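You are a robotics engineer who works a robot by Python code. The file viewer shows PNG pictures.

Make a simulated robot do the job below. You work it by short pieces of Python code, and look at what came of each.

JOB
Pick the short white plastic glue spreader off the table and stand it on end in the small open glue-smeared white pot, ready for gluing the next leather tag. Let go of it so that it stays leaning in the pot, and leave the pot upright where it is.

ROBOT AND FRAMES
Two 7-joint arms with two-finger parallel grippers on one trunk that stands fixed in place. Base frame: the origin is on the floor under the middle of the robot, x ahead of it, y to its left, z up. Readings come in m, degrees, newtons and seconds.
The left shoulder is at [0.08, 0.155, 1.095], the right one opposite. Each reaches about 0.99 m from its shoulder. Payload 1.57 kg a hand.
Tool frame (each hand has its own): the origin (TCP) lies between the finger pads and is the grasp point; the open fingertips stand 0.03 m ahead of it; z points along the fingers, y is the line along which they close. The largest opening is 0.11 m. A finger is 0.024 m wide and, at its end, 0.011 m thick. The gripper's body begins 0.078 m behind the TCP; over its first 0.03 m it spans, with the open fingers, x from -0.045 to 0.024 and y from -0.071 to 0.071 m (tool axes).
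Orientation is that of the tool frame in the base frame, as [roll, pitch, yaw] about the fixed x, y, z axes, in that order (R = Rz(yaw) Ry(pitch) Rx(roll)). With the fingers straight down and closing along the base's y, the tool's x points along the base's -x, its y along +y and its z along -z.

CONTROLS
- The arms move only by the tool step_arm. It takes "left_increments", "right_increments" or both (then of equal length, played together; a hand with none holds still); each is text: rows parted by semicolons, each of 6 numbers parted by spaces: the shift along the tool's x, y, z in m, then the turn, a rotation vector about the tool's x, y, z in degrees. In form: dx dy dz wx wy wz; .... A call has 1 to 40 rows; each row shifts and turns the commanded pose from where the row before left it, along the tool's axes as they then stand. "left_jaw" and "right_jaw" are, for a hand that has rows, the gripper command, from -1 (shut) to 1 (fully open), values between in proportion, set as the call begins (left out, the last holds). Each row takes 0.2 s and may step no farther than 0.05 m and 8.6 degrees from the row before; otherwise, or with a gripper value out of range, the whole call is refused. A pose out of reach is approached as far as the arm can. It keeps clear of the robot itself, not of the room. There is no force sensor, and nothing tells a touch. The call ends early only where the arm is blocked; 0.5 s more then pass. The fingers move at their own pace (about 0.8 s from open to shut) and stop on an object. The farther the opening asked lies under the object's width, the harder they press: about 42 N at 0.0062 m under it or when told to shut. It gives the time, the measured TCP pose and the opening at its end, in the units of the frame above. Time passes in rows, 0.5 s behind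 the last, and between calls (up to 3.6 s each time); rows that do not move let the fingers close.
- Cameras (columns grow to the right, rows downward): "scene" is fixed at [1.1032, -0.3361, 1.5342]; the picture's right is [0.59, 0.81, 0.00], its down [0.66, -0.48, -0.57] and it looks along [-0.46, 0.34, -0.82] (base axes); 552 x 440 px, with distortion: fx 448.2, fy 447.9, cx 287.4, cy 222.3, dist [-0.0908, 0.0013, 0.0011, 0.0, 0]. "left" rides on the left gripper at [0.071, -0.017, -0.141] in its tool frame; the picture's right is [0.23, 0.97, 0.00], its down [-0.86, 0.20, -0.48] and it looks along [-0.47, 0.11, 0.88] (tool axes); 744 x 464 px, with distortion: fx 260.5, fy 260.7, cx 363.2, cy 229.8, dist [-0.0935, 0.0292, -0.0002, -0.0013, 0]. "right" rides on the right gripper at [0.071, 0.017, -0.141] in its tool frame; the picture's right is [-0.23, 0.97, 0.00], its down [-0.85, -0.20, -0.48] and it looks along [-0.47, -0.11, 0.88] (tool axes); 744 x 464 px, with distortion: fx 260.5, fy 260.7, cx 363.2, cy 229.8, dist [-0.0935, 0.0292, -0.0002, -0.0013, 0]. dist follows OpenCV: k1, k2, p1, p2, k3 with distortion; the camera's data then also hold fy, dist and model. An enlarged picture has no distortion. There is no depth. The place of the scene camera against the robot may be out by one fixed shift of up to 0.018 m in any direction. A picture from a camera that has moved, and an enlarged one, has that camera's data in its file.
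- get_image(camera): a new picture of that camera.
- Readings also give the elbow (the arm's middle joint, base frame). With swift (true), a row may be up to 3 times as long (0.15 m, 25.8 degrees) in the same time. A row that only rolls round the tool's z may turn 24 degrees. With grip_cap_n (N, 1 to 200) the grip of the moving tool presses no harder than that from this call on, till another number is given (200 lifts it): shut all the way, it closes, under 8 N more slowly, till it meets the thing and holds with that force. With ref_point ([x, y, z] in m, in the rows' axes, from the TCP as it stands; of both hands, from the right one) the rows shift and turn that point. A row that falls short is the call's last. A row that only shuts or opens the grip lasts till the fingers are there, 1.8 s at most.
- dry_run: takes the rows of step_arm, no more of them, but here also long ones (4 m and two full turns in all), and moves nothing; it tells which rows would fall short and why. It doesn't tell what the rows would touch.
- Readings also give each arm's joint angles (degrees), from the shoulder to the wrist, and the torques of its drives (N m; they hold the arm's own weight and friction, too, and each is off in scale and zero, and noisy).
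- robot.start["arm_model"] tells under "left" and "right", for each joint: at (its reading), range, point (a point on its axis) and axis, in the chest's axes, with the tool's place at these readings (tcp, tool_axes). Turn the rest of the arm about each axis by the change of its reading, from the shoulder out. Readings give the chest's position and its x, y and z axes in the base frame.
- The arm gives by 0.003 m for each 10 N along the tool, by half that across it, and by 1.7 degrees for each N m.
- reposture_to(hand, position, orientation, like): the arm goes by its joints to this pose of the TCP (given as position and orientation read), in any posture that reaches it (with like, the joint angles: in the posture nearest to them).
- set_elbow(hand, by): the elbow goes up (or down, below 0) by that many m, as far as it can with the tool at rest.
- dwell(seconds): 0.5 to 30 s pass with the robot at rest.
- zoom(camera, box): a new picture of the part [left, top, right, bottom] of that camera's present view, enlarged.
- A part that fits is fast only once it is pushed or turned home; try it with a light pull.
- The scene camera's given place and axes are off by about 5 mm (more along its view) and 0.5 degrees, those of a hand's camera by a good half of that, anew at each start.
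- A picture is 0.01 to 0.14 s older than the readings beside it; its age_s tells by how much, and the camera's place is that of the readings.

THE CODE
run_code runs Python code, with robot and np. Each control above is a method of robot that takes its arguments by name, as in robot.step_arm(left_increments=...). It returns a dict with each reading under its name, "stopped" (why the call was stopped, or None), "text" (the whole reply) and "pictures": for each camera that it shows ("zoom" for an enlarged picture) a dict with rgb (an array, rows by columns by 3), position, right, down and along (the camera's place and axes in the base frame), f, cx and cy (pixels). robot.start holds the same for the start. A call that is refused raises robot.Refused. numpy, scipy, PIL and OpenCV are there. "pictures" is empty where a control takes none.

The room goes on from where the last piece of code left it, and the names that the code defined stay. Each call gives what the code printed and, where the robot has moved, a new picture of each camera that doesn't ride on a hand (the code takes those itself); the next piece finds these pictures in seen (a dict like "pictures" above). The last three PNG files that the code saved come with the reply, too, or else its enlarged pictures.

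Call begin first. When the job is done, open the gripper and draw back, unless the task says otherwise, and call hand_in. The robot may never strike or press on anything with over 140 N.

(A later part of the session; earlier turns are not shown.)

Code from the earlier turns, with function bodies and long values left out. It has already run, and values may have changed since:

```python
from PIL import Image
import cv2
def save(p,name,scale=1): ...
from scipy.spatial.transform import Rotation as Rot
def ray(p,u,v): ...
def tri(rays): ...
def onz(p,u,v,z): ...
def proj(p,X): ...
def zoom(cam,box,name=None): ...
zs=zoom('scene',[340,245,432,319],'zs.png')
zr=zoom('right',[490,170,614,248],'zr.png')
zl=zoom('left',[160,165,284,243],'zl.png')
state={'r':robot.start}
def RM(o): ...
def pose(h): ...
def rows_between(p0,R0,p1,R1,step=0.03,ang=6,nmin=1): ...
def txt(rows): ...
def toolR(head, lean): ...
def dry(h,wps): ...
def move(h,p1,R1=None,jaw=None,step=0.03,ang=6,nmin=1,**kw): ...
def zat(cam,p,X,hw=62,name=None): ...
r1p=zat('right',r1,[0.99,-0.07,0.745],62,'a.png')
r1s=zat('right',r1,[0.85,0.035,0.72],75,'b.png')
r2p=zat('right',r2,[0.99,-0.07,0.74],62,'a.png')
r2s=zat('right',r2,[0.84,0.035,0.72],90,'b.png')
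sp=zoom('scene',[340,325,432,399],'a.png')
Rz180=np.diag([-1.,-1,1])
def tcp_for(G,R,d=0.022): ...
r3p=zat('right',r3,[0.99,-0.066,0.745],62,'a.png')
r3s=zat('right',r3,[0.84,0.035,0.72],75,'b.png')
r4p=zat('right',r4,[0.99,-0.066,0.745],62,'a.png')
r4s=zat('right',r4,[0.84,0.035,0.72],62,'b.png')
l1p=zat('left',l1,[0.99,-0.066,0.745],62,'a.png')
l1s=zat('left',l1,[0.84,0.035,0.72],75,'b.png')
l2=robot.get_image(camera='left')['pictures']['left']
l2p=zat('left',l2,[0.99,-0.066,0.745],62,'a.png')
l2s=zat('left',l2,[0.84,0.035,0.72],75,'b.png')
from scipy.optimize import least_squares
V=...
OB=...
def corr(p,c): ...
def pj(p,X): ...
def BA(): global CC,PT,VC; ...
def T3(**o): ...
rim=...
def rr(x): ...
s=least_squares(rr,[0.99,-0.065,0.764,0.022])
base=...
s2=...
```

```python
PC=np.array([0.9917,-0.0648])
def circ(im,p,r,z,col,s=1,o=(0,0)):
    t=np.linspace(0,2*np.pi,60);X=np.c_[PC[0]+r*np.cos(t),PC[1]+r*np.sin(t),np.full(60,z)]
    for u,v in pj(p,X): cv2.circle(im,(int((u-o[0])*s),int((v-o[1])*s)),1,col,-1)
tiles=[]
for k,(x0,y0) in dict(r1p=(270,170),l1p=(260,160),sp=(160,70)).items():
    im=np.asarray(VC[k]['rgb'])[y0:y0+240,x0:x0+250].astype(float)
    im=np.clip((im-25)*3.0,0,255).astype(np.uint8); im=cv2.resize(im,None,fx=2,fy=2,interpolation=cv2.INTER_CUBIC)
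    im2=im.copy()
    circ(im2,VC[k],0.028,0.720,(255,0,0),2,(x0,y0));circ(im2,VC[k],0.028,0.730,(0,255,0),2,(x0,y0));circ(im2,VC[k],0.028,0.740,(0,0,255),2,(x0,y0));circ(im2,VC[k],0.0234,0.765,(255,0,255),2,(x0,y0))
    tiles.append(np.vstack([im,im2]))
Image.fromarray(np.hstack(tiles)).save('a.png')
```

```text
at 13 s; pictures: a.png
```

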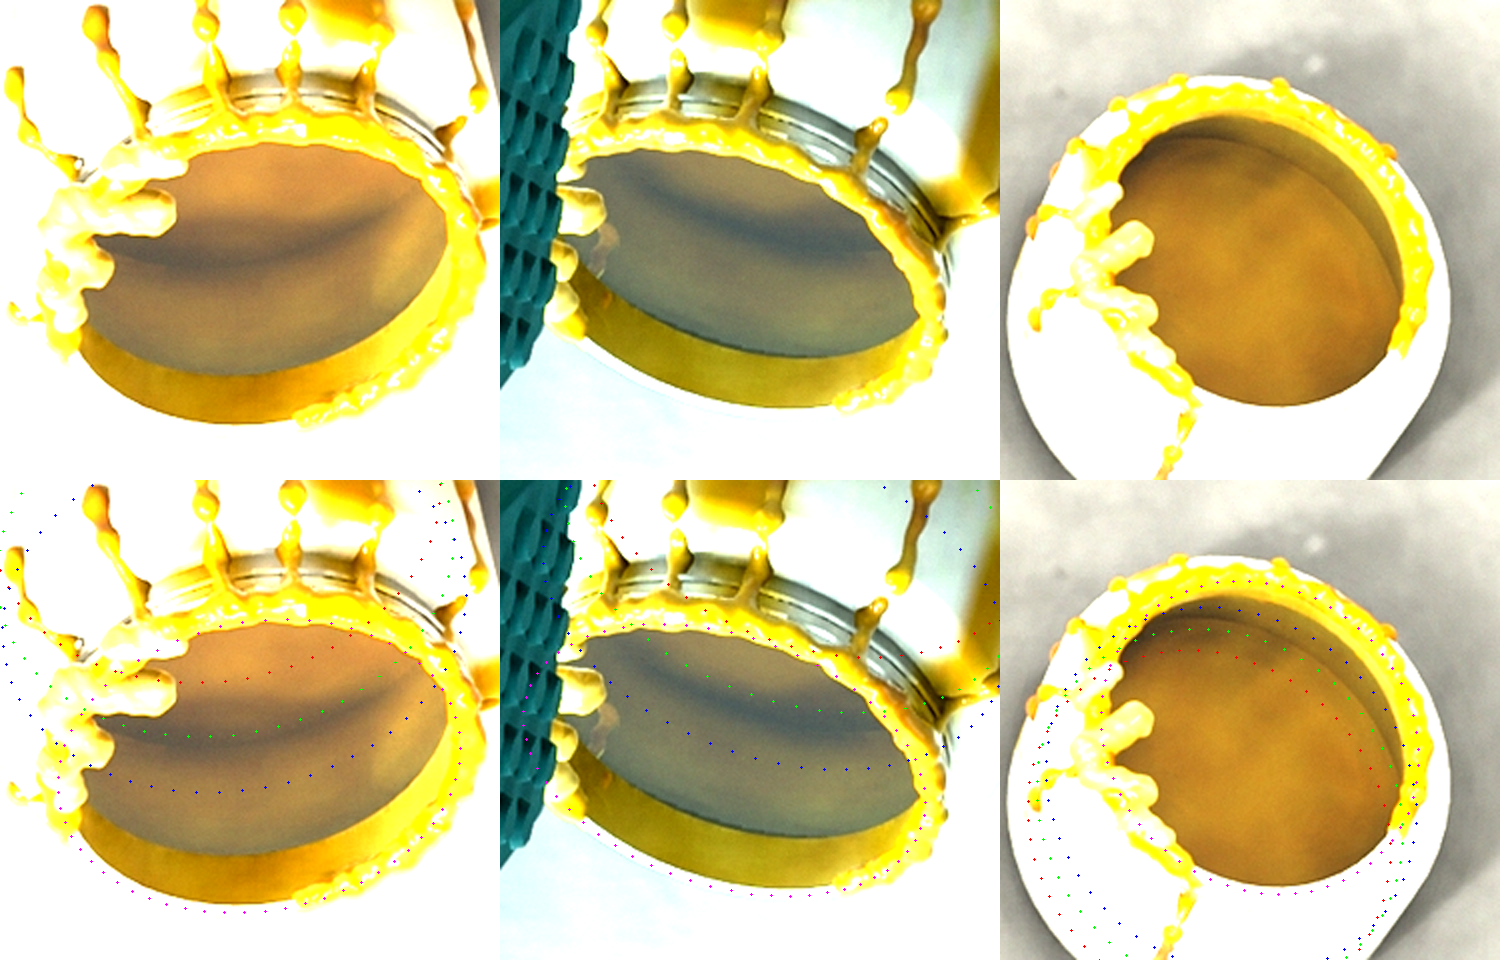

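```python
r=dry('right',[([0.72,-0.2,0.86],toolR(38,40)),([0.67,-0.045,0.77],toolR(32,62))])
if 'every row' in r['text']:
    move('right',[0.72,-0.2,0.86],toolR(38,40))
    move('right',[0.67,-0.045,0.77],toolR(32,62))
    E=np.array([0.8183,0.0642,0.7224]);T=np.array([0.855,0.0056,0.7224]);a=(T-E)/np.linalg.norm(T-E);head=np.degrees(np.arctan2(a[1],a[0]))
    Rg=toolR(head,20)
    tipc=E+a*0.011; tipc[2]=0.7222
    pg=tipc-0.03*Rg[:,2]; print(head,pg)
    move('left',pg+[0,0,0.035],Rg,jaw=-0.33,step=0.015)
    r5=robot.get_image(camera='right')['pictures']['right']; save(r5,'r.png')
    r5s=zat('right',r5,[0.83,0.05,0.745],62,'a.png')
    l3=robot.get_image(camera='left')['pictures']['left']
    l3s=zat('left',l3,[0.83,0.05,0.735],75,'b.png')
```

```text
every row is in reach
right at [ 0.7212 -0.1975  0.8595] err [ 1.2  2.5 -0.5] ang 0.2 w 0.1099 q [41.2, 52.9, 36.5, 100.3, -10.1, 9.1, -54.5]
right at [ 0.6697 -0.0442  0.7691] err [-0.3  0.8 -0.9] ang 0.2 w 0.1099 q [40.9, 76.5, 40.3, 116.6, -20.1, -38.7, -57.8]
-57.941914878667156 [0.8187 0.0636 0.7504]
left at [0.8182 0.0656 0.7843] err [-0.4925  2.0266 -1.0908] ang 0.4 w 0.0369 q [8.2, 73.4, 20.7, 53.2, -15.8, 45.3, -52.5]
at 18 s; pictures: scene, r.png, a.png, b.png
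```

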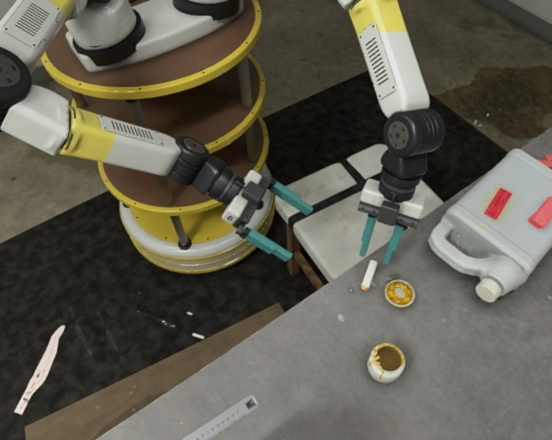

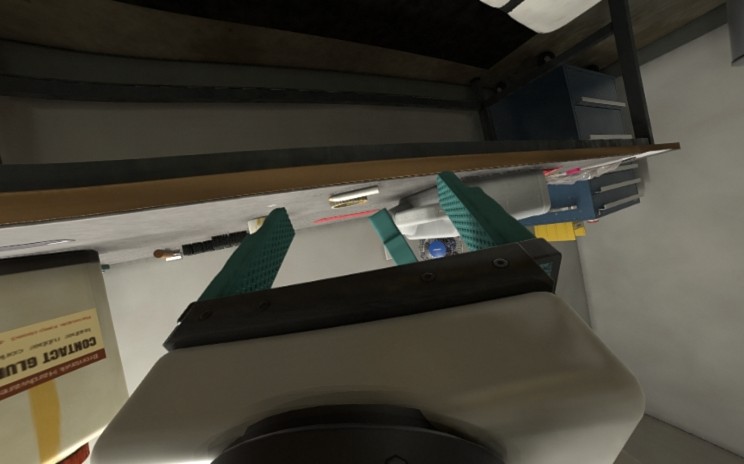

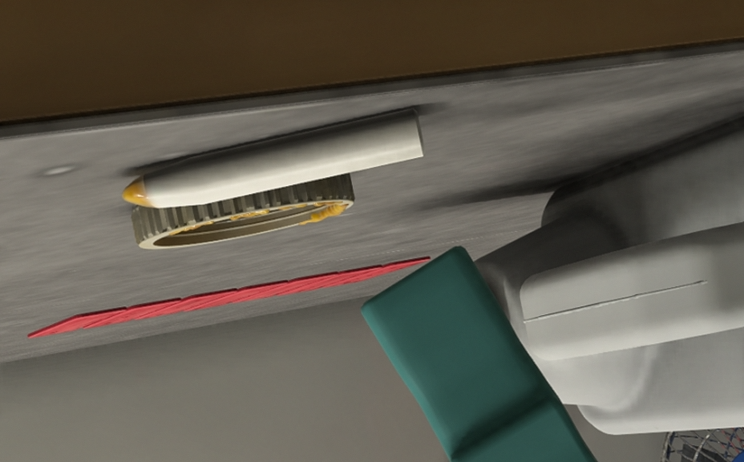

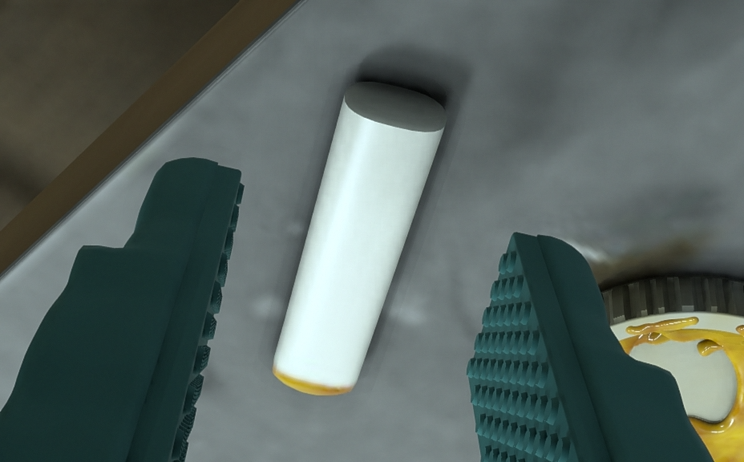

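```python
def corners(h='left'):
    p,R=pose(h);w=state['r'][h+'_width']/2
    return {(sx,sy,o):p+R@np.array([sx*0.012,sy*(w+o),0.03]) for sx in(1,-1) for sy in(1,-1) for o in (0,0.011)}
R5=corr(r5s,CC['r']);L3=corr(l3s,CC['l'])
for k,X in corners().items(): print(k,X,pj(R5,X).round(),pj(L3,X).round())
for n,X in dict(E=E,T=T,spot=PT['spot']).items(): print(n,pj(R5,X).round(),pj(L3,X).round())
```

```text
(1, 1, 0) [0.8332 0.0761 0.7519] [466. 264.] [517. 236.]
(1, 1, 0.011) [0.8425 0.0819 0.7519] [466. 267.] [591. 253.]
(1, -1, 0) [0.8018 0.0567 0.7521] [463. 256.] [260. 179.]
(1, -1, 0.011) [0.7925 0.0509 0.7522] [463. 254.] [182. 161.]
(-1, 1, 0) [0.8451 0.057  0.7601] [379. 318.] [470. 383.]
(-1, 1, 0.011) [0.8545 0.0628 0.76  ] [382. 319.] [541. 398.]
(-1, -1, 0) [0.8137 0.0375 0.7603] [367. 316.] [228. 332.]
(-1, -1, 0.011) [0.8044 0.0318 0.7603] [363. 315.] [154. 316.]
E [428. 132.] [395.  98.]
T [130. 198.] [313. 387.]
spot [ 64. 169.] [187. 365.]
at 18 s; pictures: none, as the robot has not moved
```

```python
def rel(h,d,rot=None,n=None,jaw=None,step=0.006,**kw):
    # shift by d (base frame), optional rotation vector (deg, base frame)
    p,R=pose(h);d=np.array(d,float)
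    R1=R if rot is None else Rot.from_rotvec(np.radians(rot)).as_matrix()@R
    return move(h,p+d,R1,jaw=jaw,step=step,ang=3,nmin=n or 1,**kw)
yg=Rg[:,1]
rel('left',a*0.0045+yg*0.0007+[0,0,-0.022])
def look2():
    global r5s,l3s,R5,L3
    r5s=zat('right',r5,[0.83,0.05,0.73],62,'a.png')
    l=robot.get_image(camera='left')['pictures']['left']
    l3s=zat('left',l,[0.83,0.05,0.725],75,'b.png')
    R5=corr(r5s,CC['r']);L3=corr(l3s,CC['l'])
    for k,X in corners().items():
        if k[2]==0: print(k,X,pj(R5,X).round(),pj(L3,X).round())
look2()
```

```text
left at [0.8219 0.0597 0.7634] err [ 0.7182 -2.4577  1.1   ] ang 0.0 w 0.0369 q [7.5, 76.6, 20.5, 49.9, -15.9, 45.3, -53.0]
(1, 1, 0) [0.8369 0.0702 0.731 ] [431. 250.] [510. 223.]
(1, -1, 0) [0.8055 0.0508 0.7312] [423. 233.] [255. 166.]
(-1, 1, 0) [0.8488 0.0511 0.7392] [344. 304.] [465. 368.]
(-1, -1, 0) [0.8174 0.0316 0.7394] [327. 293.] [225. 317.]
at 19 s; pictures: scene, a.png, b.png
```

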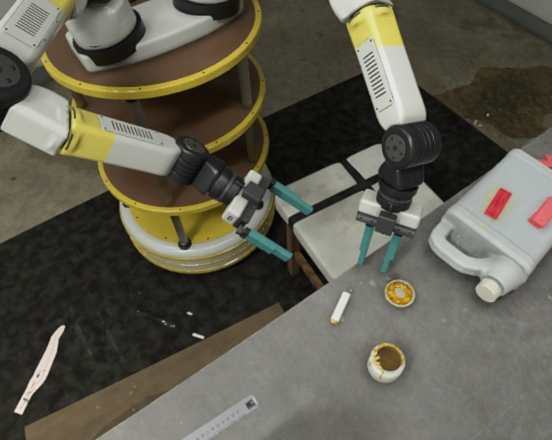

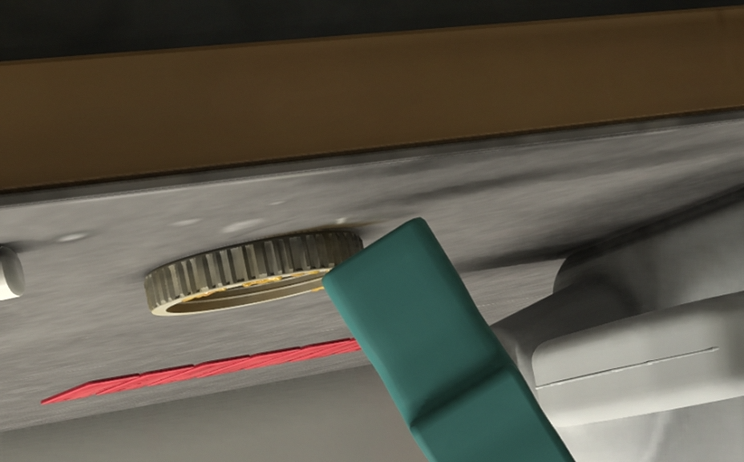

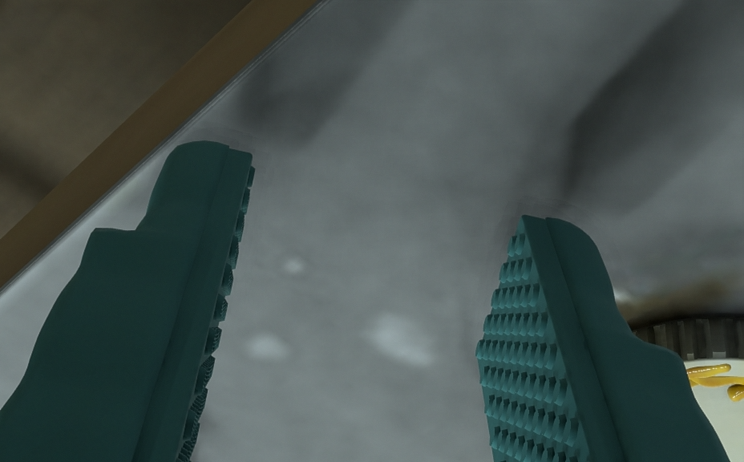

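```python
print(state['r']['text'])
rel('left',[0,0,0.06],step=0.015)
s=robot.get_image(camera='scene')['pictures']['scene']
zs2=zoom('scene',[295,270,387,344],'a.png')
Xn=onz(corr(s,CC['s']),341,307,0.722);print(Xn)
l4=robot.get_image(camera='left')['pictures']['left']
l4s=zat('left',l4,Xn,62,'b.png')
r6s=zat('right',r5,Xn,62,'c.png')
```

```text
time: 19.2
left_position: [0.8219, 0.0597, 0.7634]
left_orientation: [-179.7, 19.9, 121.9]
left_width: 0.0369
left_joint angles: [7.5, 76.6, 20.5, 49.9, -15.9, 45.3, -53.0]
left_joint torques: [-5.76, -20.64, 3.68, -4.39, 0.15, -0.13, 0.08]
left_elbow: [0.4673, 0.2043, 1.1462]
right_position: [0.67, -0.0446, 0.7691]
right_orientation: [179.7, 62.0, -148.2]
right_width: 0.1099
right_joint angles: [41.0, 76.4, 40.4, 116.5, -20.1, -38.6, -57.7]
right_joint torques: [-3.9, -20.02, 9.22, 0.73, -0.83, -0.78, 0.12]
right_elbow: [0.3889, -0.3968, 1.1214]
left joints allow a turn about the tool's z of: [130.0, -250.0]
chest position: [0.0837, -0.0004, 1.097]
chest axes: [[1.0, 0.0, -0.0041], [0.0, 1.0, 0.0003], [0.0041, -0.0003, 1.0]]
left at [0.8214 0.0607 0.8232] err [-0.5  1.  -0.2] ang 0.0 w 0.0369 q [7.3, 70.3, 20.8, 53.2, -15.2, 48.2, -51.5]
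[ 0.8556 -0.0545  0.722 ]
at 20 s; pictures: scene, a.png, b.png, c.png
```

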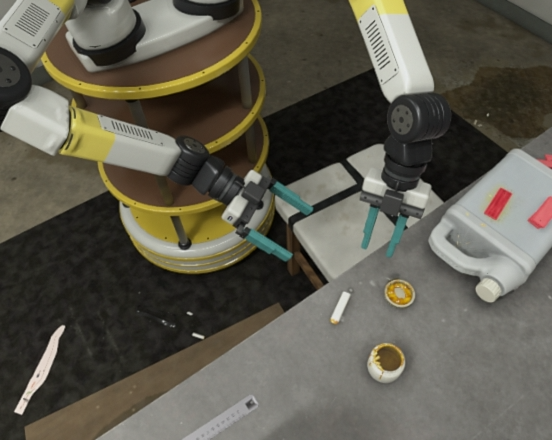

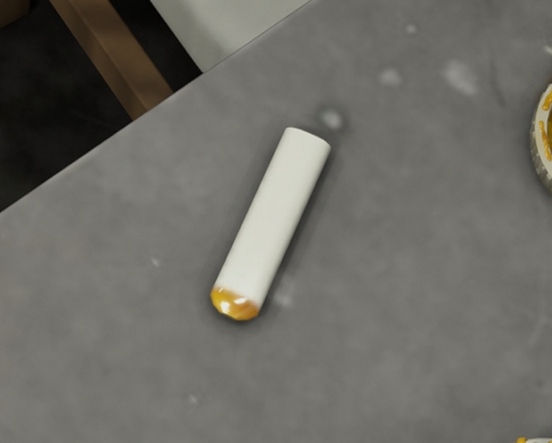

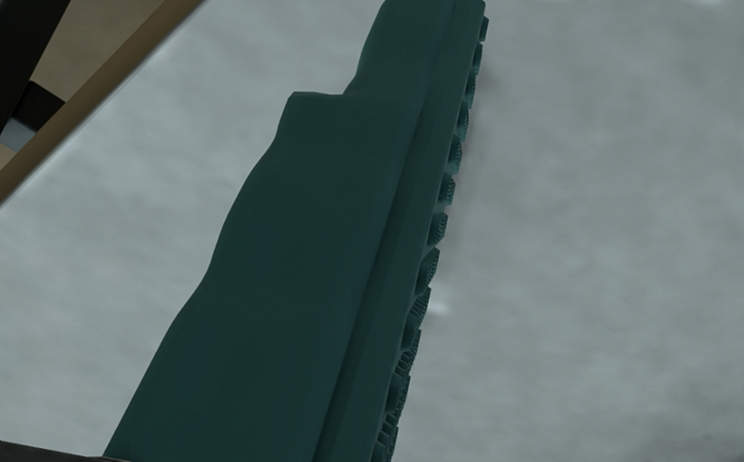

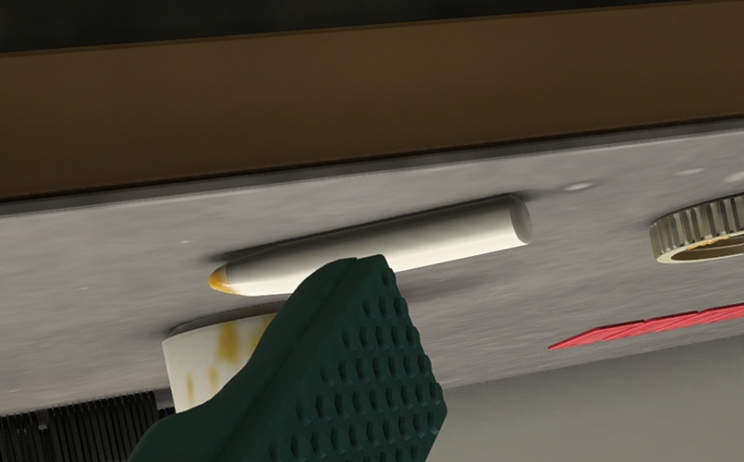

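```python
ZS2=corr(zs2,CC['s']);R6=corr(r6s,CC['r'])
print('spot chk',onz(ZS2,331,120,0.717),PT['spot'])
E2,e=tri([ray(ZS2,307,141),ray(R6,520,218)]);print(E2,e)
T2,e=tri([ray(ZS2,230,319),ray(R6,208,283)]);print(T2,e)
E=onz(ZS2,307,141,0.7224);T=onz(ZS2,230,319,0.7224);a=(T-E)/np.linalg.norm(T-E);head=np.degrees(np.arctan2(a[1],a[0]));print(E,T,head,np.linalg.norm(T-E))
move('right',[0.68,-0.145,0.77],toolR(34,62))
Rg=toolR(head,22)
tipc=E+a*0.012; tipc[2]=0.7225
pg=tipc-0.03*Rg[:,2]; print(head,pg)
r=dry('left',[(pg+[0,0,0.07],Rg),(pg,Rg)])
if 'every row' in r['text']:
    move('left',pg+[0,0,0.07],Rg,step=0.02)
    move('left',pg+[0,0,0.035],Rg,step=0.015)
r5=robot.get_image(camera='right')['pictures']['right']
def look2(X=None):
    global r5s,l3s,R5,L3
    X=E+a*0.02 if X is None else X
    r5s=zat('right',r5,X+[0,0,0.01],62,'a.png')
    l=robot.get_image(camera='left')['pictures']['left']
    l3s=zat('left',l,X+[0,0,0.004],75,'b.png')
    R5=corr(r5s,CC['r']);L3=corr(l3s,CC['l'])
    for k,X in corners().items():
        if k[2]==0: print(k,X,pj(R5,X).round(),pj(L3,X).round())
    for n,X in dict(E=E,T=T).items(): print(n,pj(R5,X).round(),pj(L3,X).round())
look2()
```

```text
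spot chk [ 0.8376 -0.0141  0.717 ] [ 0.8374 -0.0138  0.717 ]
[ 0.8405 -0.028   0.7219] [0.0003127809211263057, 0.00031278092112625516]
[ 0.8738 -0.0887  0.7218] [0.0008145996924375258, 0.0008145996924375734]
[ 0.8405 -0.0278  0.7224] [ 0.8739 -0.088   0.7224] -61.01605458457341 0.06881273410905753
right at [ 0.6761 -0.1437  0.7715] err [-3.9  1.3  1.5] ang 0.47 w 0.1099 q [55.6, 76.3, 44.5, 112.3, -33.8, -22.9, -54.1]
-61.01605458457341 [ 0.8409 -0.0285  0.7503]
every row is in reach
left at [ 0.8398 -0.0294  0.8203] err [-1.0837 -0.9302 -0.0155] ang 0.42 w 0.0369 q [-0.7, 77.3, 21.5, 40.7, -14.8, 51.8, -50.0]
left at [ 0.8414 -0.0289  0.7847] err [ 0.5163 -0.4302 -0.6155] ang 0.41 w 0.0369 q [-0.4, 81.4, 21.7, 37.9, -14.8, 50.5, -52.2]
(1, 1, 0) [ 0.8578 -0.0202  0.7524] [459. 322.] [520. 294.]
(1, -1, 0) [ 0.8255 -0.038   0.7523] [465. 311.] [266. 237.]
(-1, 1, 0) [ 0.8685 -0.0397  0.7616] [378. 376.] [475. 439.]
(-1, -1, 0) [ 0.8361 -0.0575  0.7614] [375. 371.] [235. 389.]
E [444. 191.] [408. 127.]
T [158. 248.] [327. 409.]
at 24 s; pictures: scene, a.png, b.png
```

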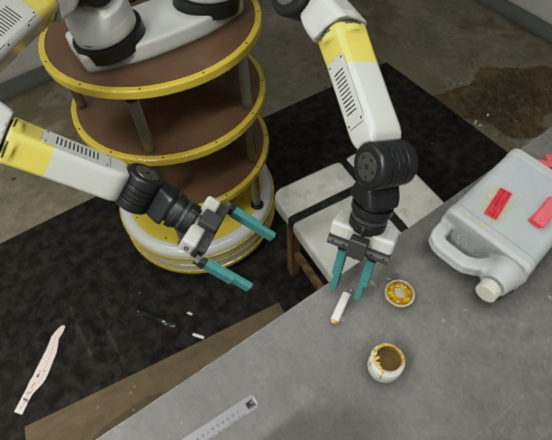

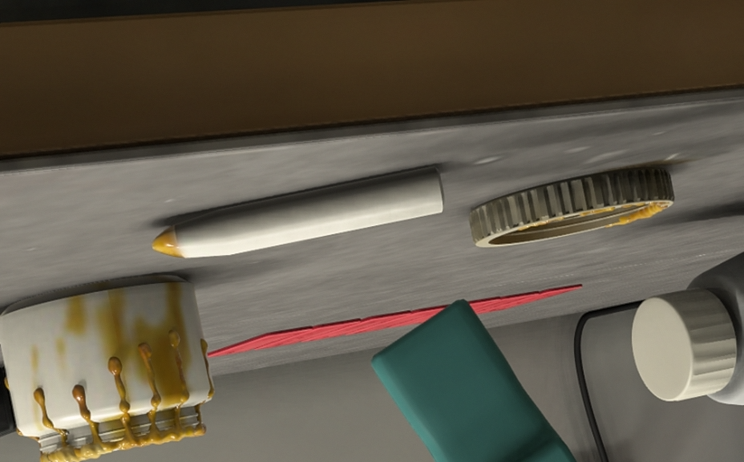

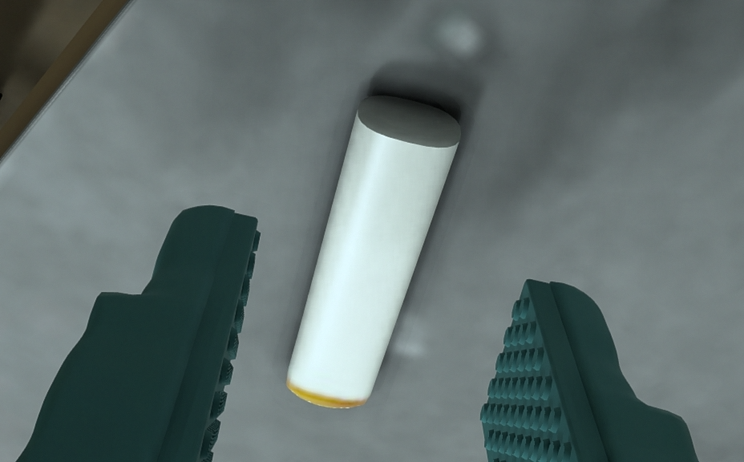

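```python
rel('left',a*0.001+Rg[:,1]*0.001+[0,0,-0.022])
look2()
```

```text
left at [ 0.8435 -0.029   0.7627] err [0.7407 0.2902 0.    ] ang 0.1 w 0.0369 q [-0.7, 84.4, 21.7, 34.9, -14.8, 50.3, -53.1]
(1, 1, 0) [ 0.8599 -0.0203  0.7305] [437. 237.] [545. 206.]
(1, -1, 0) [ 0.8276 -0.0381  0.7303] [441. 216.] [287. 148.]
(-1, 1, 0) [ 0.8706 -0.0398  0.7396] [357. 290.] [498. 353.]
(-1, -1, 0) [ 0.8383 -0.0575  0.7394] [352. 276.] [255. 302.]
E [444. 190.] [411. 122.]
T [158. 248.] [325. 408.]
at 25 s; pictures: scene, a.png, b.png
```

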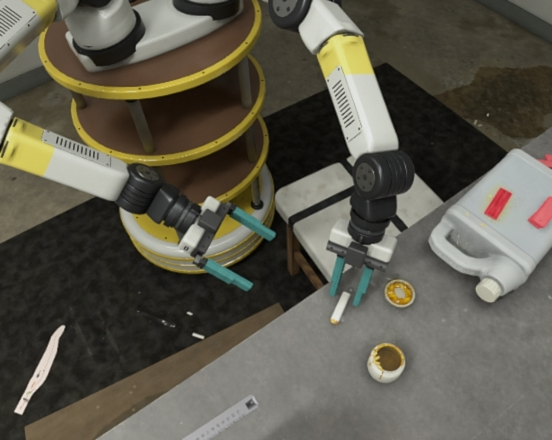

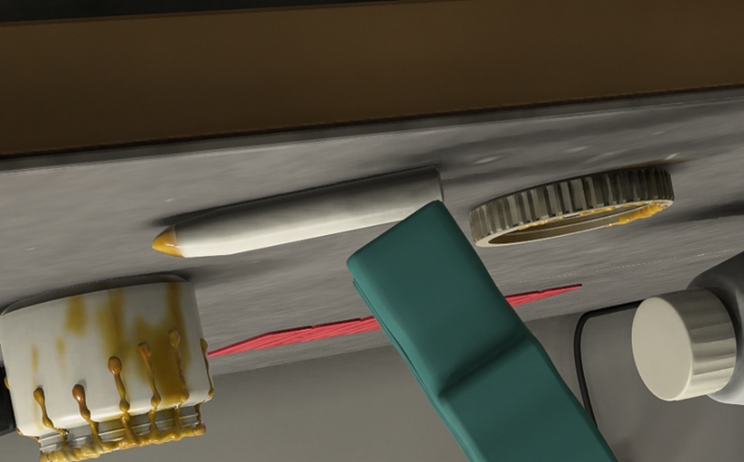

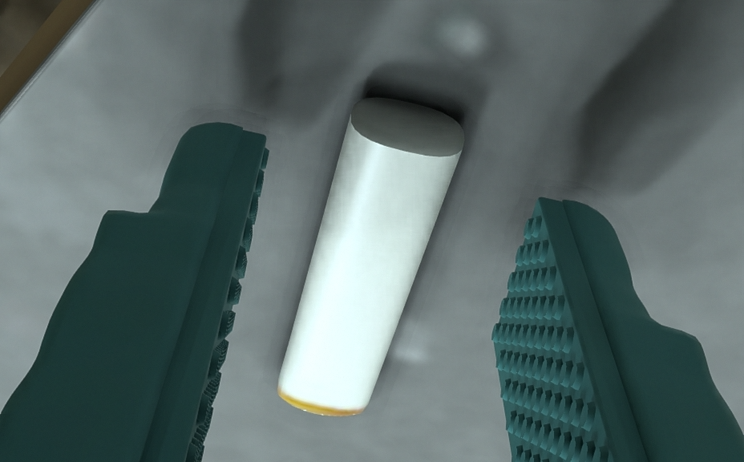

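```python
rel('left',a*0.0015+[0,0,-0.009],step=0.003)
look2()
print(state['r']['left_joint torques'])
```

```text
left at [ 0.8442 -0.0312  0.7551] err [-0.0268 -0.8879  1.4   ] ang 0.0 w 0.0369 q [-1.0, 86.0, 21.7, 32.8, -14.7, 50.8, -53.5]
(1, 1, 0) [ 0.8606 -0.0225  0.7229] [423. 208.] [544. 180.]
(1, -1, 0) [ 0.8283 -0.0403  0.7227] [425. 185.] [285. 122.]
(-1, 1, 0) [ 0.8713 -0.042   0.732 ] [342. 262.] [498. 327.]
(-1, -1, 0) [ 0.839  -0.0597  0.7318] [335. 244.] [254. 276.]
E [444. 190.] [412. 119.]
T [158. 248.] [327. 408.]
[-5.98, -21.14, 2.67, -4.71, 0.23, -0.18, 0.09]
at 27 s; pictures: scene, a.png, b.png
```

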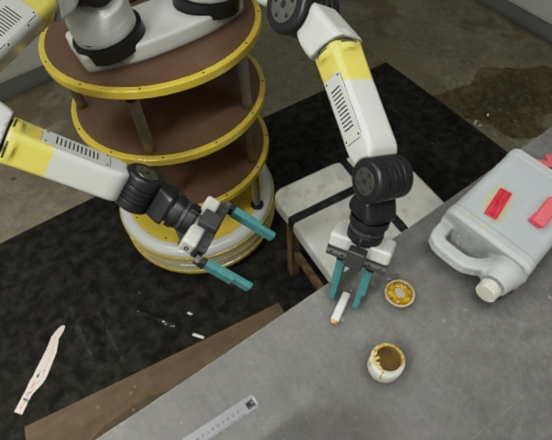

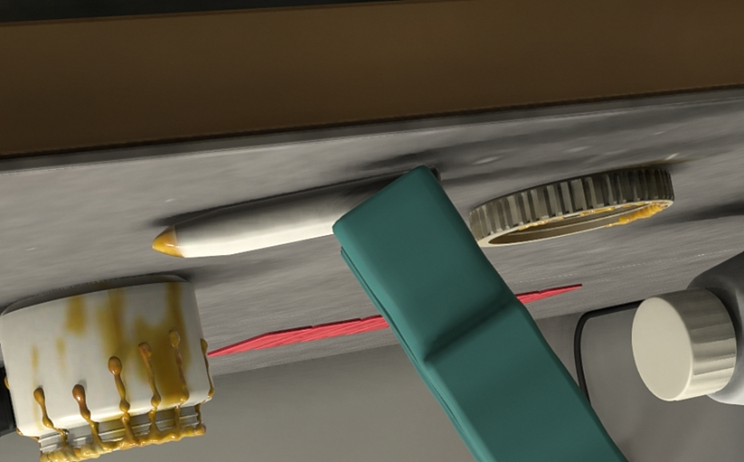

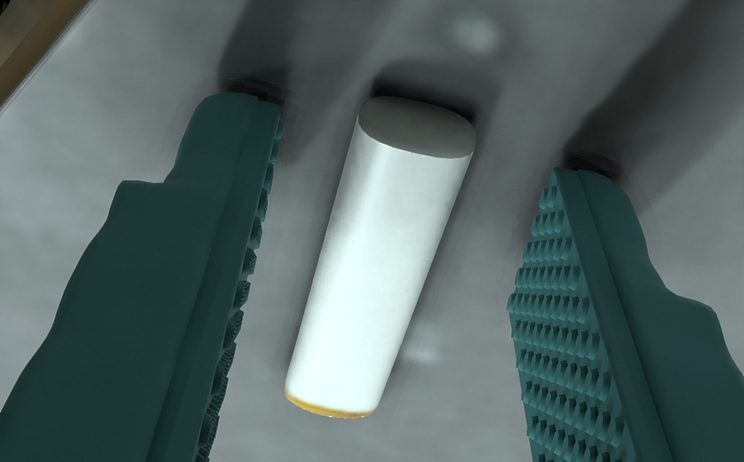

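```python
rel('left',[0,0,-0.0017],step=0.003)
r=robot.step_arm(left_increments='0 0 0 0 0 0',left_jaw=-1,grip_cap_n=14); state['r']=r
print(r['left_width'],r['left_position'])
r=robot.dwell(seconds=0.6); state['r']=r
print(r['left_width'],r['left_position'])
look2()
```

```text
left at [ 0.8443 -0.0303  0.7531] err [ 0.1  0.9 -0.3] ang 0.1 w 0.0369 q [-1.1, 86.4, 21.8, 32.2, -14.7, 51.0, -53.6]
0.0151 [0.8431, -0.0304, 0.7532]
0.0151 [0.8432, -0.0302, 0.7532]
(1, 1, 0) [ 0.8499 -0.0267  0.7209] [428. 193.] [467. 144.]
(1, -1, 0) [ 0.8367 -0.034   0.7209] [429. 183.] [361. 120.]
(-1, 1, 0) [ 0.8607 -0.0462  0.7299] [344. 247.] [426. 294.]
(-1, -1, 0) [ 0.8474 -0.0535  0.7299] [342. 240.] [325. 273.]
E [444. 190.] [410. 119.]
T [158. 248.] [325. 406.]
at 31 s; pictures: scene, a.png, b.png
```

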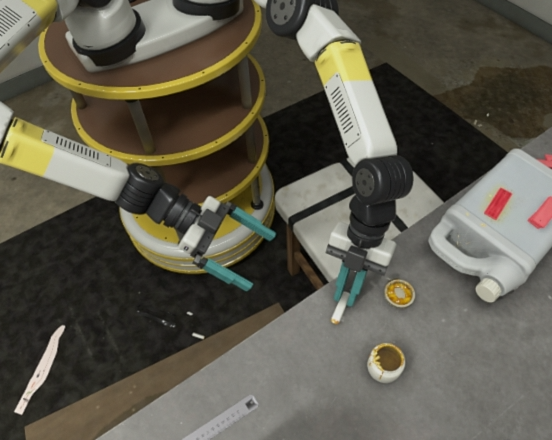

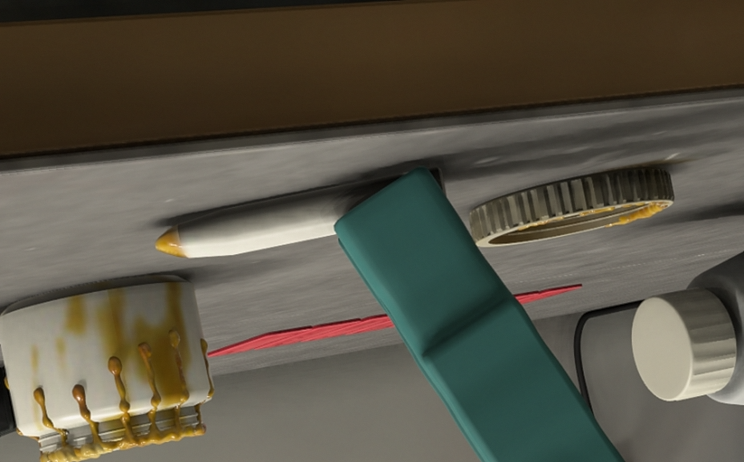

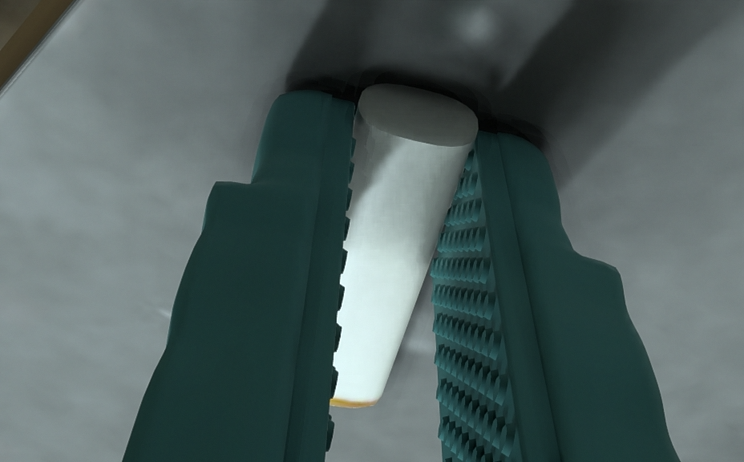

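```python
p,R=pose('left'); Et=R.T@(E-p);Tt=R.T@(T-p);print(Et,Tt)
rel('left',[0,0,0.03],step=0.005)
p,R=pose('left');E=p+R@Et;T=p+R@Tt
look2()
```

```text
[ 0.0147 -0.0012  0.0273] [-0.049  -0.0011  0.0531]
left at [ 0.8443 -0.03    0.7826] err [ 1.1  0.2 -0.6] ang 0.0 w 0.0151 q [-1.0, 82.6, 21.5, 35.3, -14.5, 51.9, -52.4]
(1, 1, 0) [ 0.851  -0.0265  0.7503] [426. 187.] [469. 147.]
(1, -1, 0) [ 0.8378 -0.0338  0.7503] [428. 182.] [364. 123.]
(-1, 1, 0) [ 0.8618 -0.046   0.7593] [342. 241.] [428. 294.]
(-1, -1, 0) [ 0.8485 -0.0533  0.7593] [341. 239.] [329. 273.]
E [443. 187.] [413. 122.]
T [157. 244.] [328. 404.]
at 33 s; pictures: scene, a.png, b.png
```

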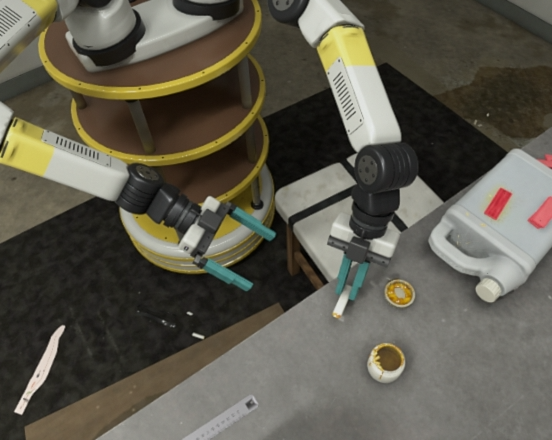

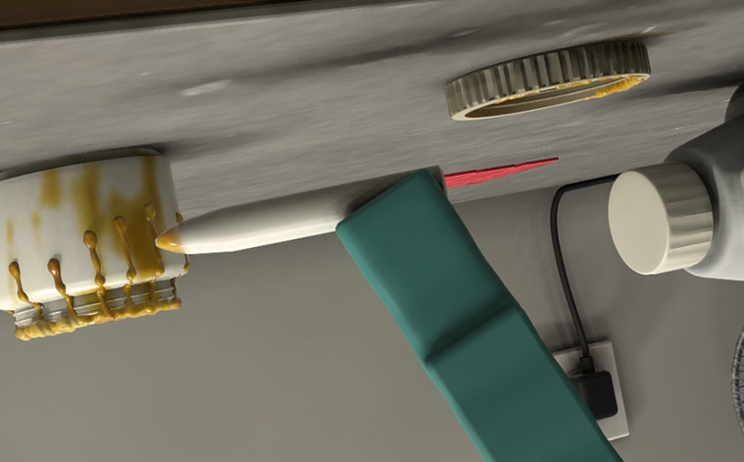

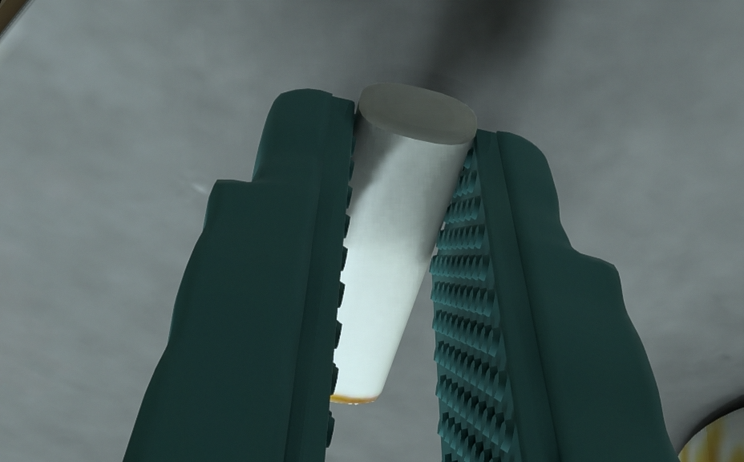

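```python
r=dry('right',[([0.70,-0.24,0.86],toolR(42,50)),([0.84,-0.25,0.84],toolR(50,42))])
if 'every row' in r['text']:
    move('right',[0.70,-0.24,0.86],toolR(42,50))
    move('right',[0.84,-0.25,0.84],toolR(50,42))
rel('left',[0,0.01,0.09],step=0.02)
r=dry('left',[([0.88,-0.02,0.89],toolR(-13,60))])
if 'every row' in r['text']:
    r=move('left',[0.88,-0.02,0.89],toolR(-13,60),step=0.02,ang=5)
    print(r['text'])
r7=robot.get_image(camera='right')['pictures']['right']; save(r7,'r.png')
```

```text
every row is in reach
right at [ 0.703  -0.24    0.8608] err [3.  0.  0.8] ang 0.21 w 0.1099 q [62.4, 65.9, 57.0, 101.0, -34.4, 14.0, -50.7]
right at [ 0.8409 -0.2505  0.841 ] err [ 0.9 -0.5  1. ] ang 0.21 w 0.1099 q [41.1, 79.0, 58.2, 55.1, -33.0, 45.3, -61.8]
left at [ 0.8444 -0.0186  0.8734] err [-0.1  1.4  0.6] ang 0.1 w 0.0151 q [-0.5, 73.3, 21.7, 40.0, -13.7, 56.5, -50.8]
every row is in reach
left at [ 0.8793 -0.0219  0.8896] err [-0.7 -1.9 -0.4] ang 0.27 w 0.0151 q [-10.5, 61.6, 0.7, 81.9, 7.8, -22.4, -16.4]
time: 40.4
left_position: [0.8793, -0.0219, 0.8896]
left_orientation: [-179.5, 60.1, 167.4]
left_width: 0.0151
left_joint angles: [-10.5, 61.6, 0.7, 81.9, 7.8, -22.4, -16.4]
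left_joint torques: [-5.84, -18.86, 0.69, -5.28, -0.08, -0.73, 0.04]
left_elbow: [0.4358, 0.1138, 1.2544]
right_position: [0.8415, -0.252, 0.841]
right_orientation: [-180.0, 41.9, -130.0]
right_width: 0.1099
right_joint angles: [41.1, 79.0, 58.1, 55.1, -33.1, 45.1, -61.7]
right_joint torques: [-4.63, -27.2, 10.54, -3.21, 0.37, -0.56, 0.18]
right_elbow: [0.3955, -0.3952, 1.1136]
left joints allow a turn about the tool's z of: [300.0, -310.0]
chest position: [0.085, -0.0011, 1.0975]
chest axes: [[1.0, 0.0, -0.0042], [0.0, 1.0, 0.0009], [0.0042, -0.0009, 1.0]]
at 40 s; pictures: scene, r.png
```

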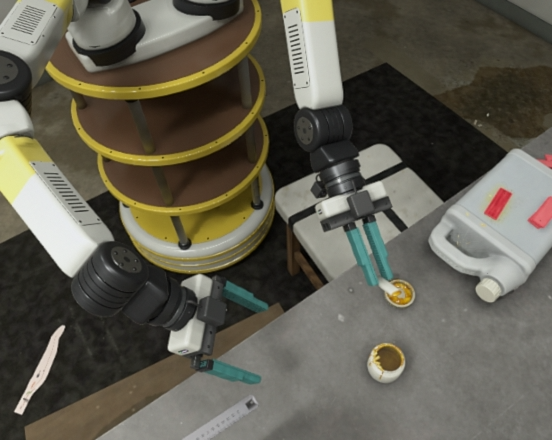

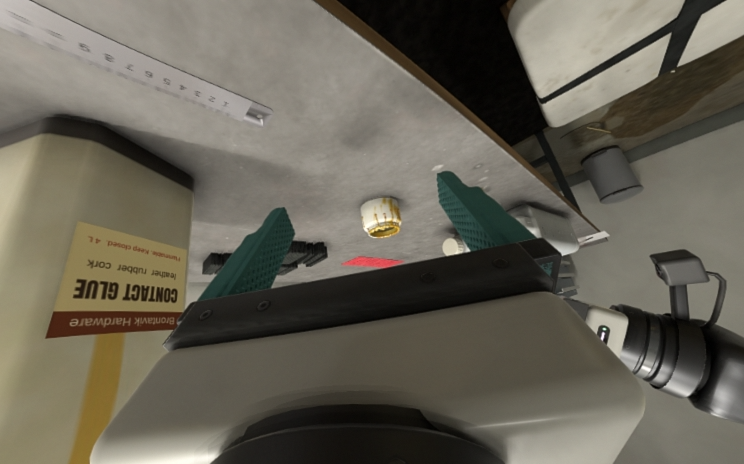

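```python
def Rzt(d): return Rot.from_euler('z',d,degrees=True).as_matrix()
PC3=lambda z:np.array([PC[0],PC[1],z])
Rp=toolR(-13,68)@Rz180
print('axis',Rp@(Tt-Et)/0.069)
pp=PC3(0.731)-Rp@Tt;print(pp)
p,R=pose('left')
R0=toolR(-13,60)
for sg in (-1,1):
    dry('left',[(p,R0@Rzt(sg*90)),(p,R0@Rzt(sg*180)),(pp+[0,0,0.06],Rp),(pp+[0,0,0.03],Rp),(pp,Rp),(pp-[0,0,0.01],Rp)])
```

```text
axis [ 0.0011 -0.0029 -0.9973]
[ 0.9613 -0.0589  0.7964]
every row is in reach
every row is in reach
at 40 s; pictures: scene
```

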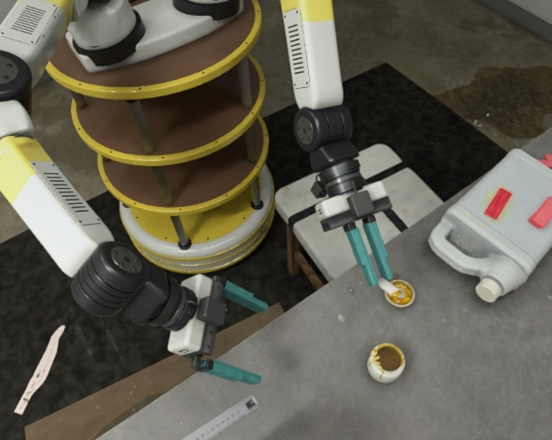

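```python
p,R=pose('left')
move('left',p,R0@Rzt(-90),ang=7)
r=move('left',p,R0@Rzt(-180),ang=7)
print(r['text'])
l=robot.get_image(camera='left')['pictures']['left'];save(l,'l.png')
p,R=pose('left');E=p+R@Et;T=p+R@Tt
l5=zat('left',l,E*0.6+T*0.4,75,'b.png');L5=corr(l5,CC['l']);print(pj(L5,E),pj(L5,T))
```

```text
left at [ 0.8785 -0.0217  0.889 ] err [-0.8  0.2 -0.6] ang 0.37 w 0.0151 q [9.1, 67.0, 33.1, 82.0, 27.9, -29.6, 27.5]
left at [ 0.8813 -0.0209  0.8918] err [2.  1.  2.2] ang 0.41 w 0.0151 q [24.1, 84.1, 66.4, 81.7, 32.9, -42.4, 78.3]
time: 46.5
left_position: [0.8813, -0.0209, 0.8918]
left_orientation: [-179.3, -59.9, -13.8]
left_width: 0.0151
left_joint angles: [24.1, 84.1, 66.4, 81.7, 32.9, -42.4, 78.3]
left_joint torques: [-6.01, -17.92, 12.0, 1.79, -0.65, 0.35, 0.04]
left_elbow: [0.4529, 0.2864, 1.099]
right_position: [0.8415, -0.2517, 0.8411]
right_orientation: [-180.0, 41.9, -130.0]
right_width: 0.1099
right_joint angles: [41.1, 79.0, 58.1, 55.2, -33.0, 45.0, -61.7]
right_joint torques: [-4.43, -27.19, 10.28, -3.03, 0.29, -0.59, 0.13]
right_elbow: [0.3955, -0.3952, 1.1136]
left joints allow a turn about the tool's z of: [360.0, -130.0]
chest position: [0.0851, -0.0008, 1.0975]
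chest axes: [[1.0, 0.0, -0.0043], [0.0, 1.0, 0.0005], [0.0043, -0.0005, 1.0]]
[420.1807 106.5169] [335.9969 391.4991]
at 46 s; pictures: scene, l.png, b.png
```

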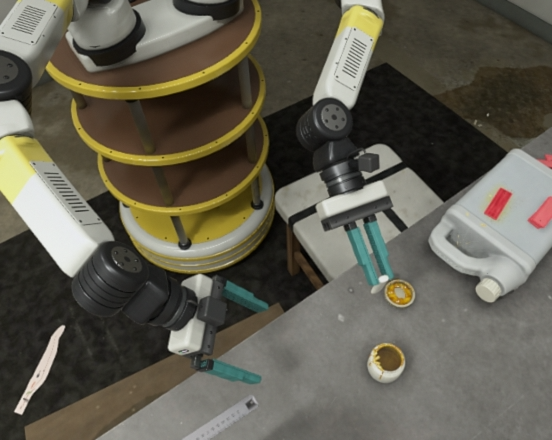

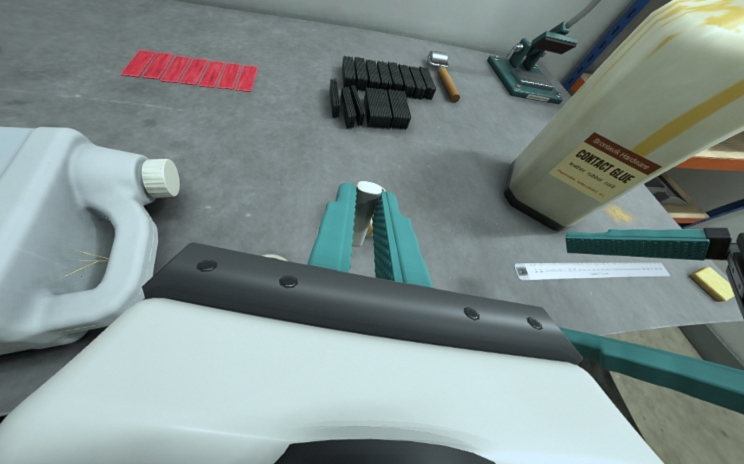

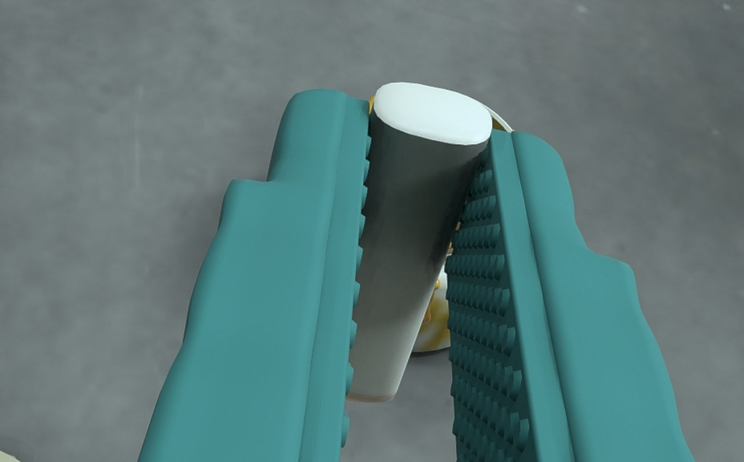

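```python
Tt=Tt+np.array([0,0.001,0]); Et=Et+np.array([0,0.001,0])
pp=PC3(0.787)-Rp@Tt
r=dry('left',[(pp+[0,0,0.02],Rp),(pp,Rp),(pp-[0,0,0.065],Rp)])
if 'every row' in r['text']:
    move('left',pp+[0,0,0.02],Rp,step=0.012,ang=3)
    rel('left',pp-pose('left')[0])
def look3():
    global RP,SP,LP,E,T
    p,R=pose('left');E=p+R@Et;T=p+R@Tt;print('E',E,'T',T,'w',state['r']['left_width'])
    rr_=robot.get_image(camera='right')['pictures']['right']
    RP=corr(zat('right',rr_,PC3(0.772),66,'a.png'),CC['r'])
    SP=corr(zoom('scene',[340,315,432,389],'b.png'),CC['s'])
    l=robot.get_image(camera='left')['pictures']['left']
    LP=corr(zat('left',l,E*0.4+T*0.6,90,'c.png'),CC['l'])
    for n,X in dict(E=E,T=T,rim=PC3(0.765),A=PT['A'],endr=PT['endr'],blob=PT['blob']).items(): print(n,pj(RP,X).round(),pj(SP,X).round(),pj(LP,X).round())
look3()
```

```text
every row is in reach
left at [ 0.9594 -0.0572  0.8716] err [-2.1639  0.715  -0.7639] ang 0.28 w 0.0151 q [13.1, 93.7, 67.8, 56.2, 22.0, -30.4, 80.6]
left at [ 0.9629 -0.06    0.8525] err [ 1.3361 -2.085   0.1361] ang 0.04 w 0.0151 q [12.1, 95.9, 67.9, 53.1, 19.9, -28.8, 81.5]
E [ 0.993  -0.0667  0.8558] T [ 0.9927 -0.0671  0.787 ] w 0.0151
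E [412. 540.] [348. 156.] [427.  80.]
T [365. 293.] [300. 240.] [355. 317.]
rim [360. 219.] [290. 257.] [329. 375.]
A [403.  97.] [189. 216.] [357. 542.]
endr [328. 245.] [360. 301.] [288. 299.]
blob [359. 196.] [229. 248.] [389. 425.]
at 50 s; pictures: scene, a.png, b.png, c.png
```

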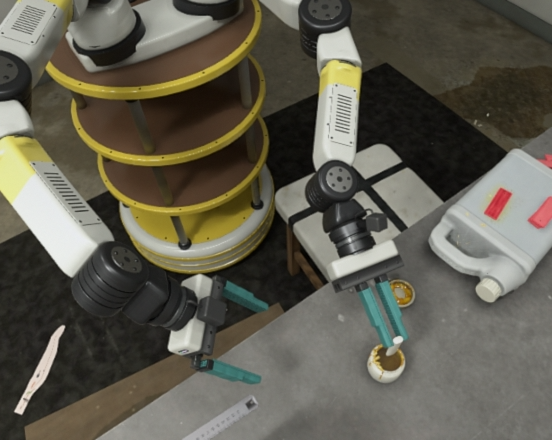

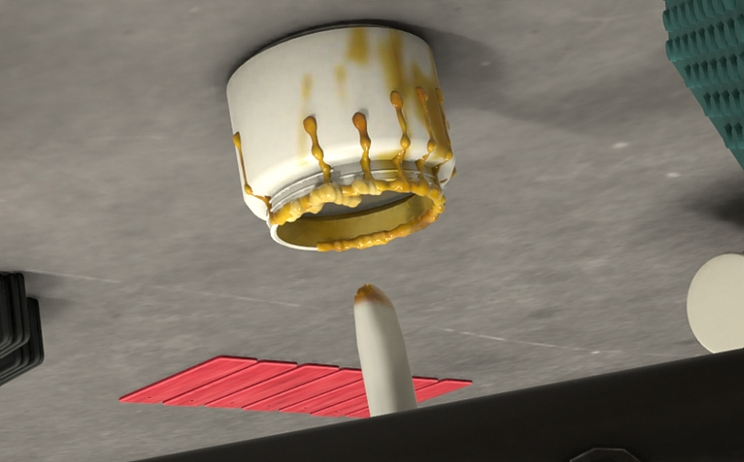

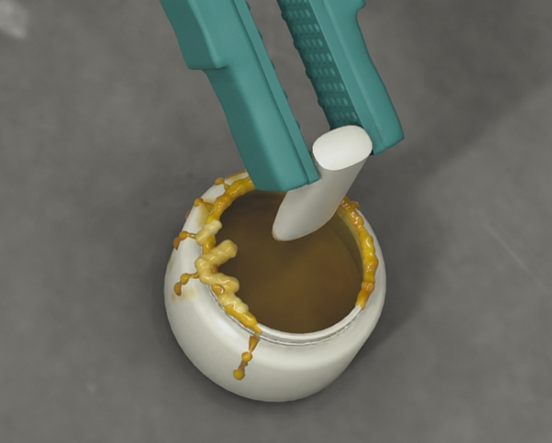

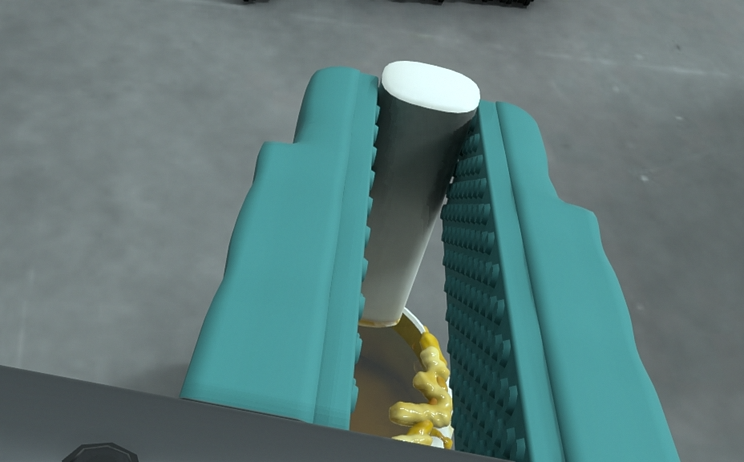

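```python
print(tri([ray(RP,365,286),ray(LP,360,326)]),tri([ray(SP,342,147),ray(LP,431,87)]))
def tipmove(Tnew,Rnew,n):
    p,R=pose('left');T0=p+R@Tt
    rv=Rot.from_matrix(R.T@Rnew).as_rotvec();rows=[];pc,Rc=p,R
    for i in range(1,n+1):
        Ri=R@Rot.from_rotvec(rv*i/n).as_matrix();pi=T0+(np.array(Tnew)-T0)*i/n-Ri@Tt
        rows+=rows_between(pc,Rc,pi,Ri,0.05,8);pc,Rc=pi,Ri
    d=robot.dry_run(left_increments=txt(rows))
    if 'every row' not in d['text']: print(d['text']);return
    r=robot.step_arm(left_increments=txt(rows));state['r']=r
    p,R=pose('left');print('stopped',r['stopped'],'tip',p+R@Tt,'want',Tnew,r['left_orientation'],r['left_joint angles'])
tipmove(PC3(0.750)+[0.002,0.0005,0],toolR(-13,78)@Rz180,12)
look3()
```

```text
(array([ 0.9914, -0.0683,  0.7857]), [2.473835747296906e-05, 2.4738357472828393e-05]) (array([ 0.9904, -0.0668,  0.8568]), [2.8962254118038764e-05, 2.8962254117981477e-05])
stopped None tip [ 0.9934 -0.0627  0.7494] want [ 0.9937 -0.0643  0.75  ] [-178.7, -78.1, -14.4] [15.8, 108.5, 78.2, 52.5, -17.3, -28.5, 98.2]
E [ 0.9815 -0.06    0.8171] T [ 0.9934 -0.0627  0.7494] w 0.0151
E [432. 387.] [310. 159.] [424.  78.]
T [352. 172.] [290. 274.] [352. 318.]
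rim [360. 219.] [290. 257.] [377. 270.]
A [403.  97.] [189. 216.] [415. 465.]
endr [328. 245.] [360. 301.] [326. 203.]
blob [359. 196.] [229. 248.] [449. 319.]
at 52 s; pictures: scene, a.png, b.png, c.png
```

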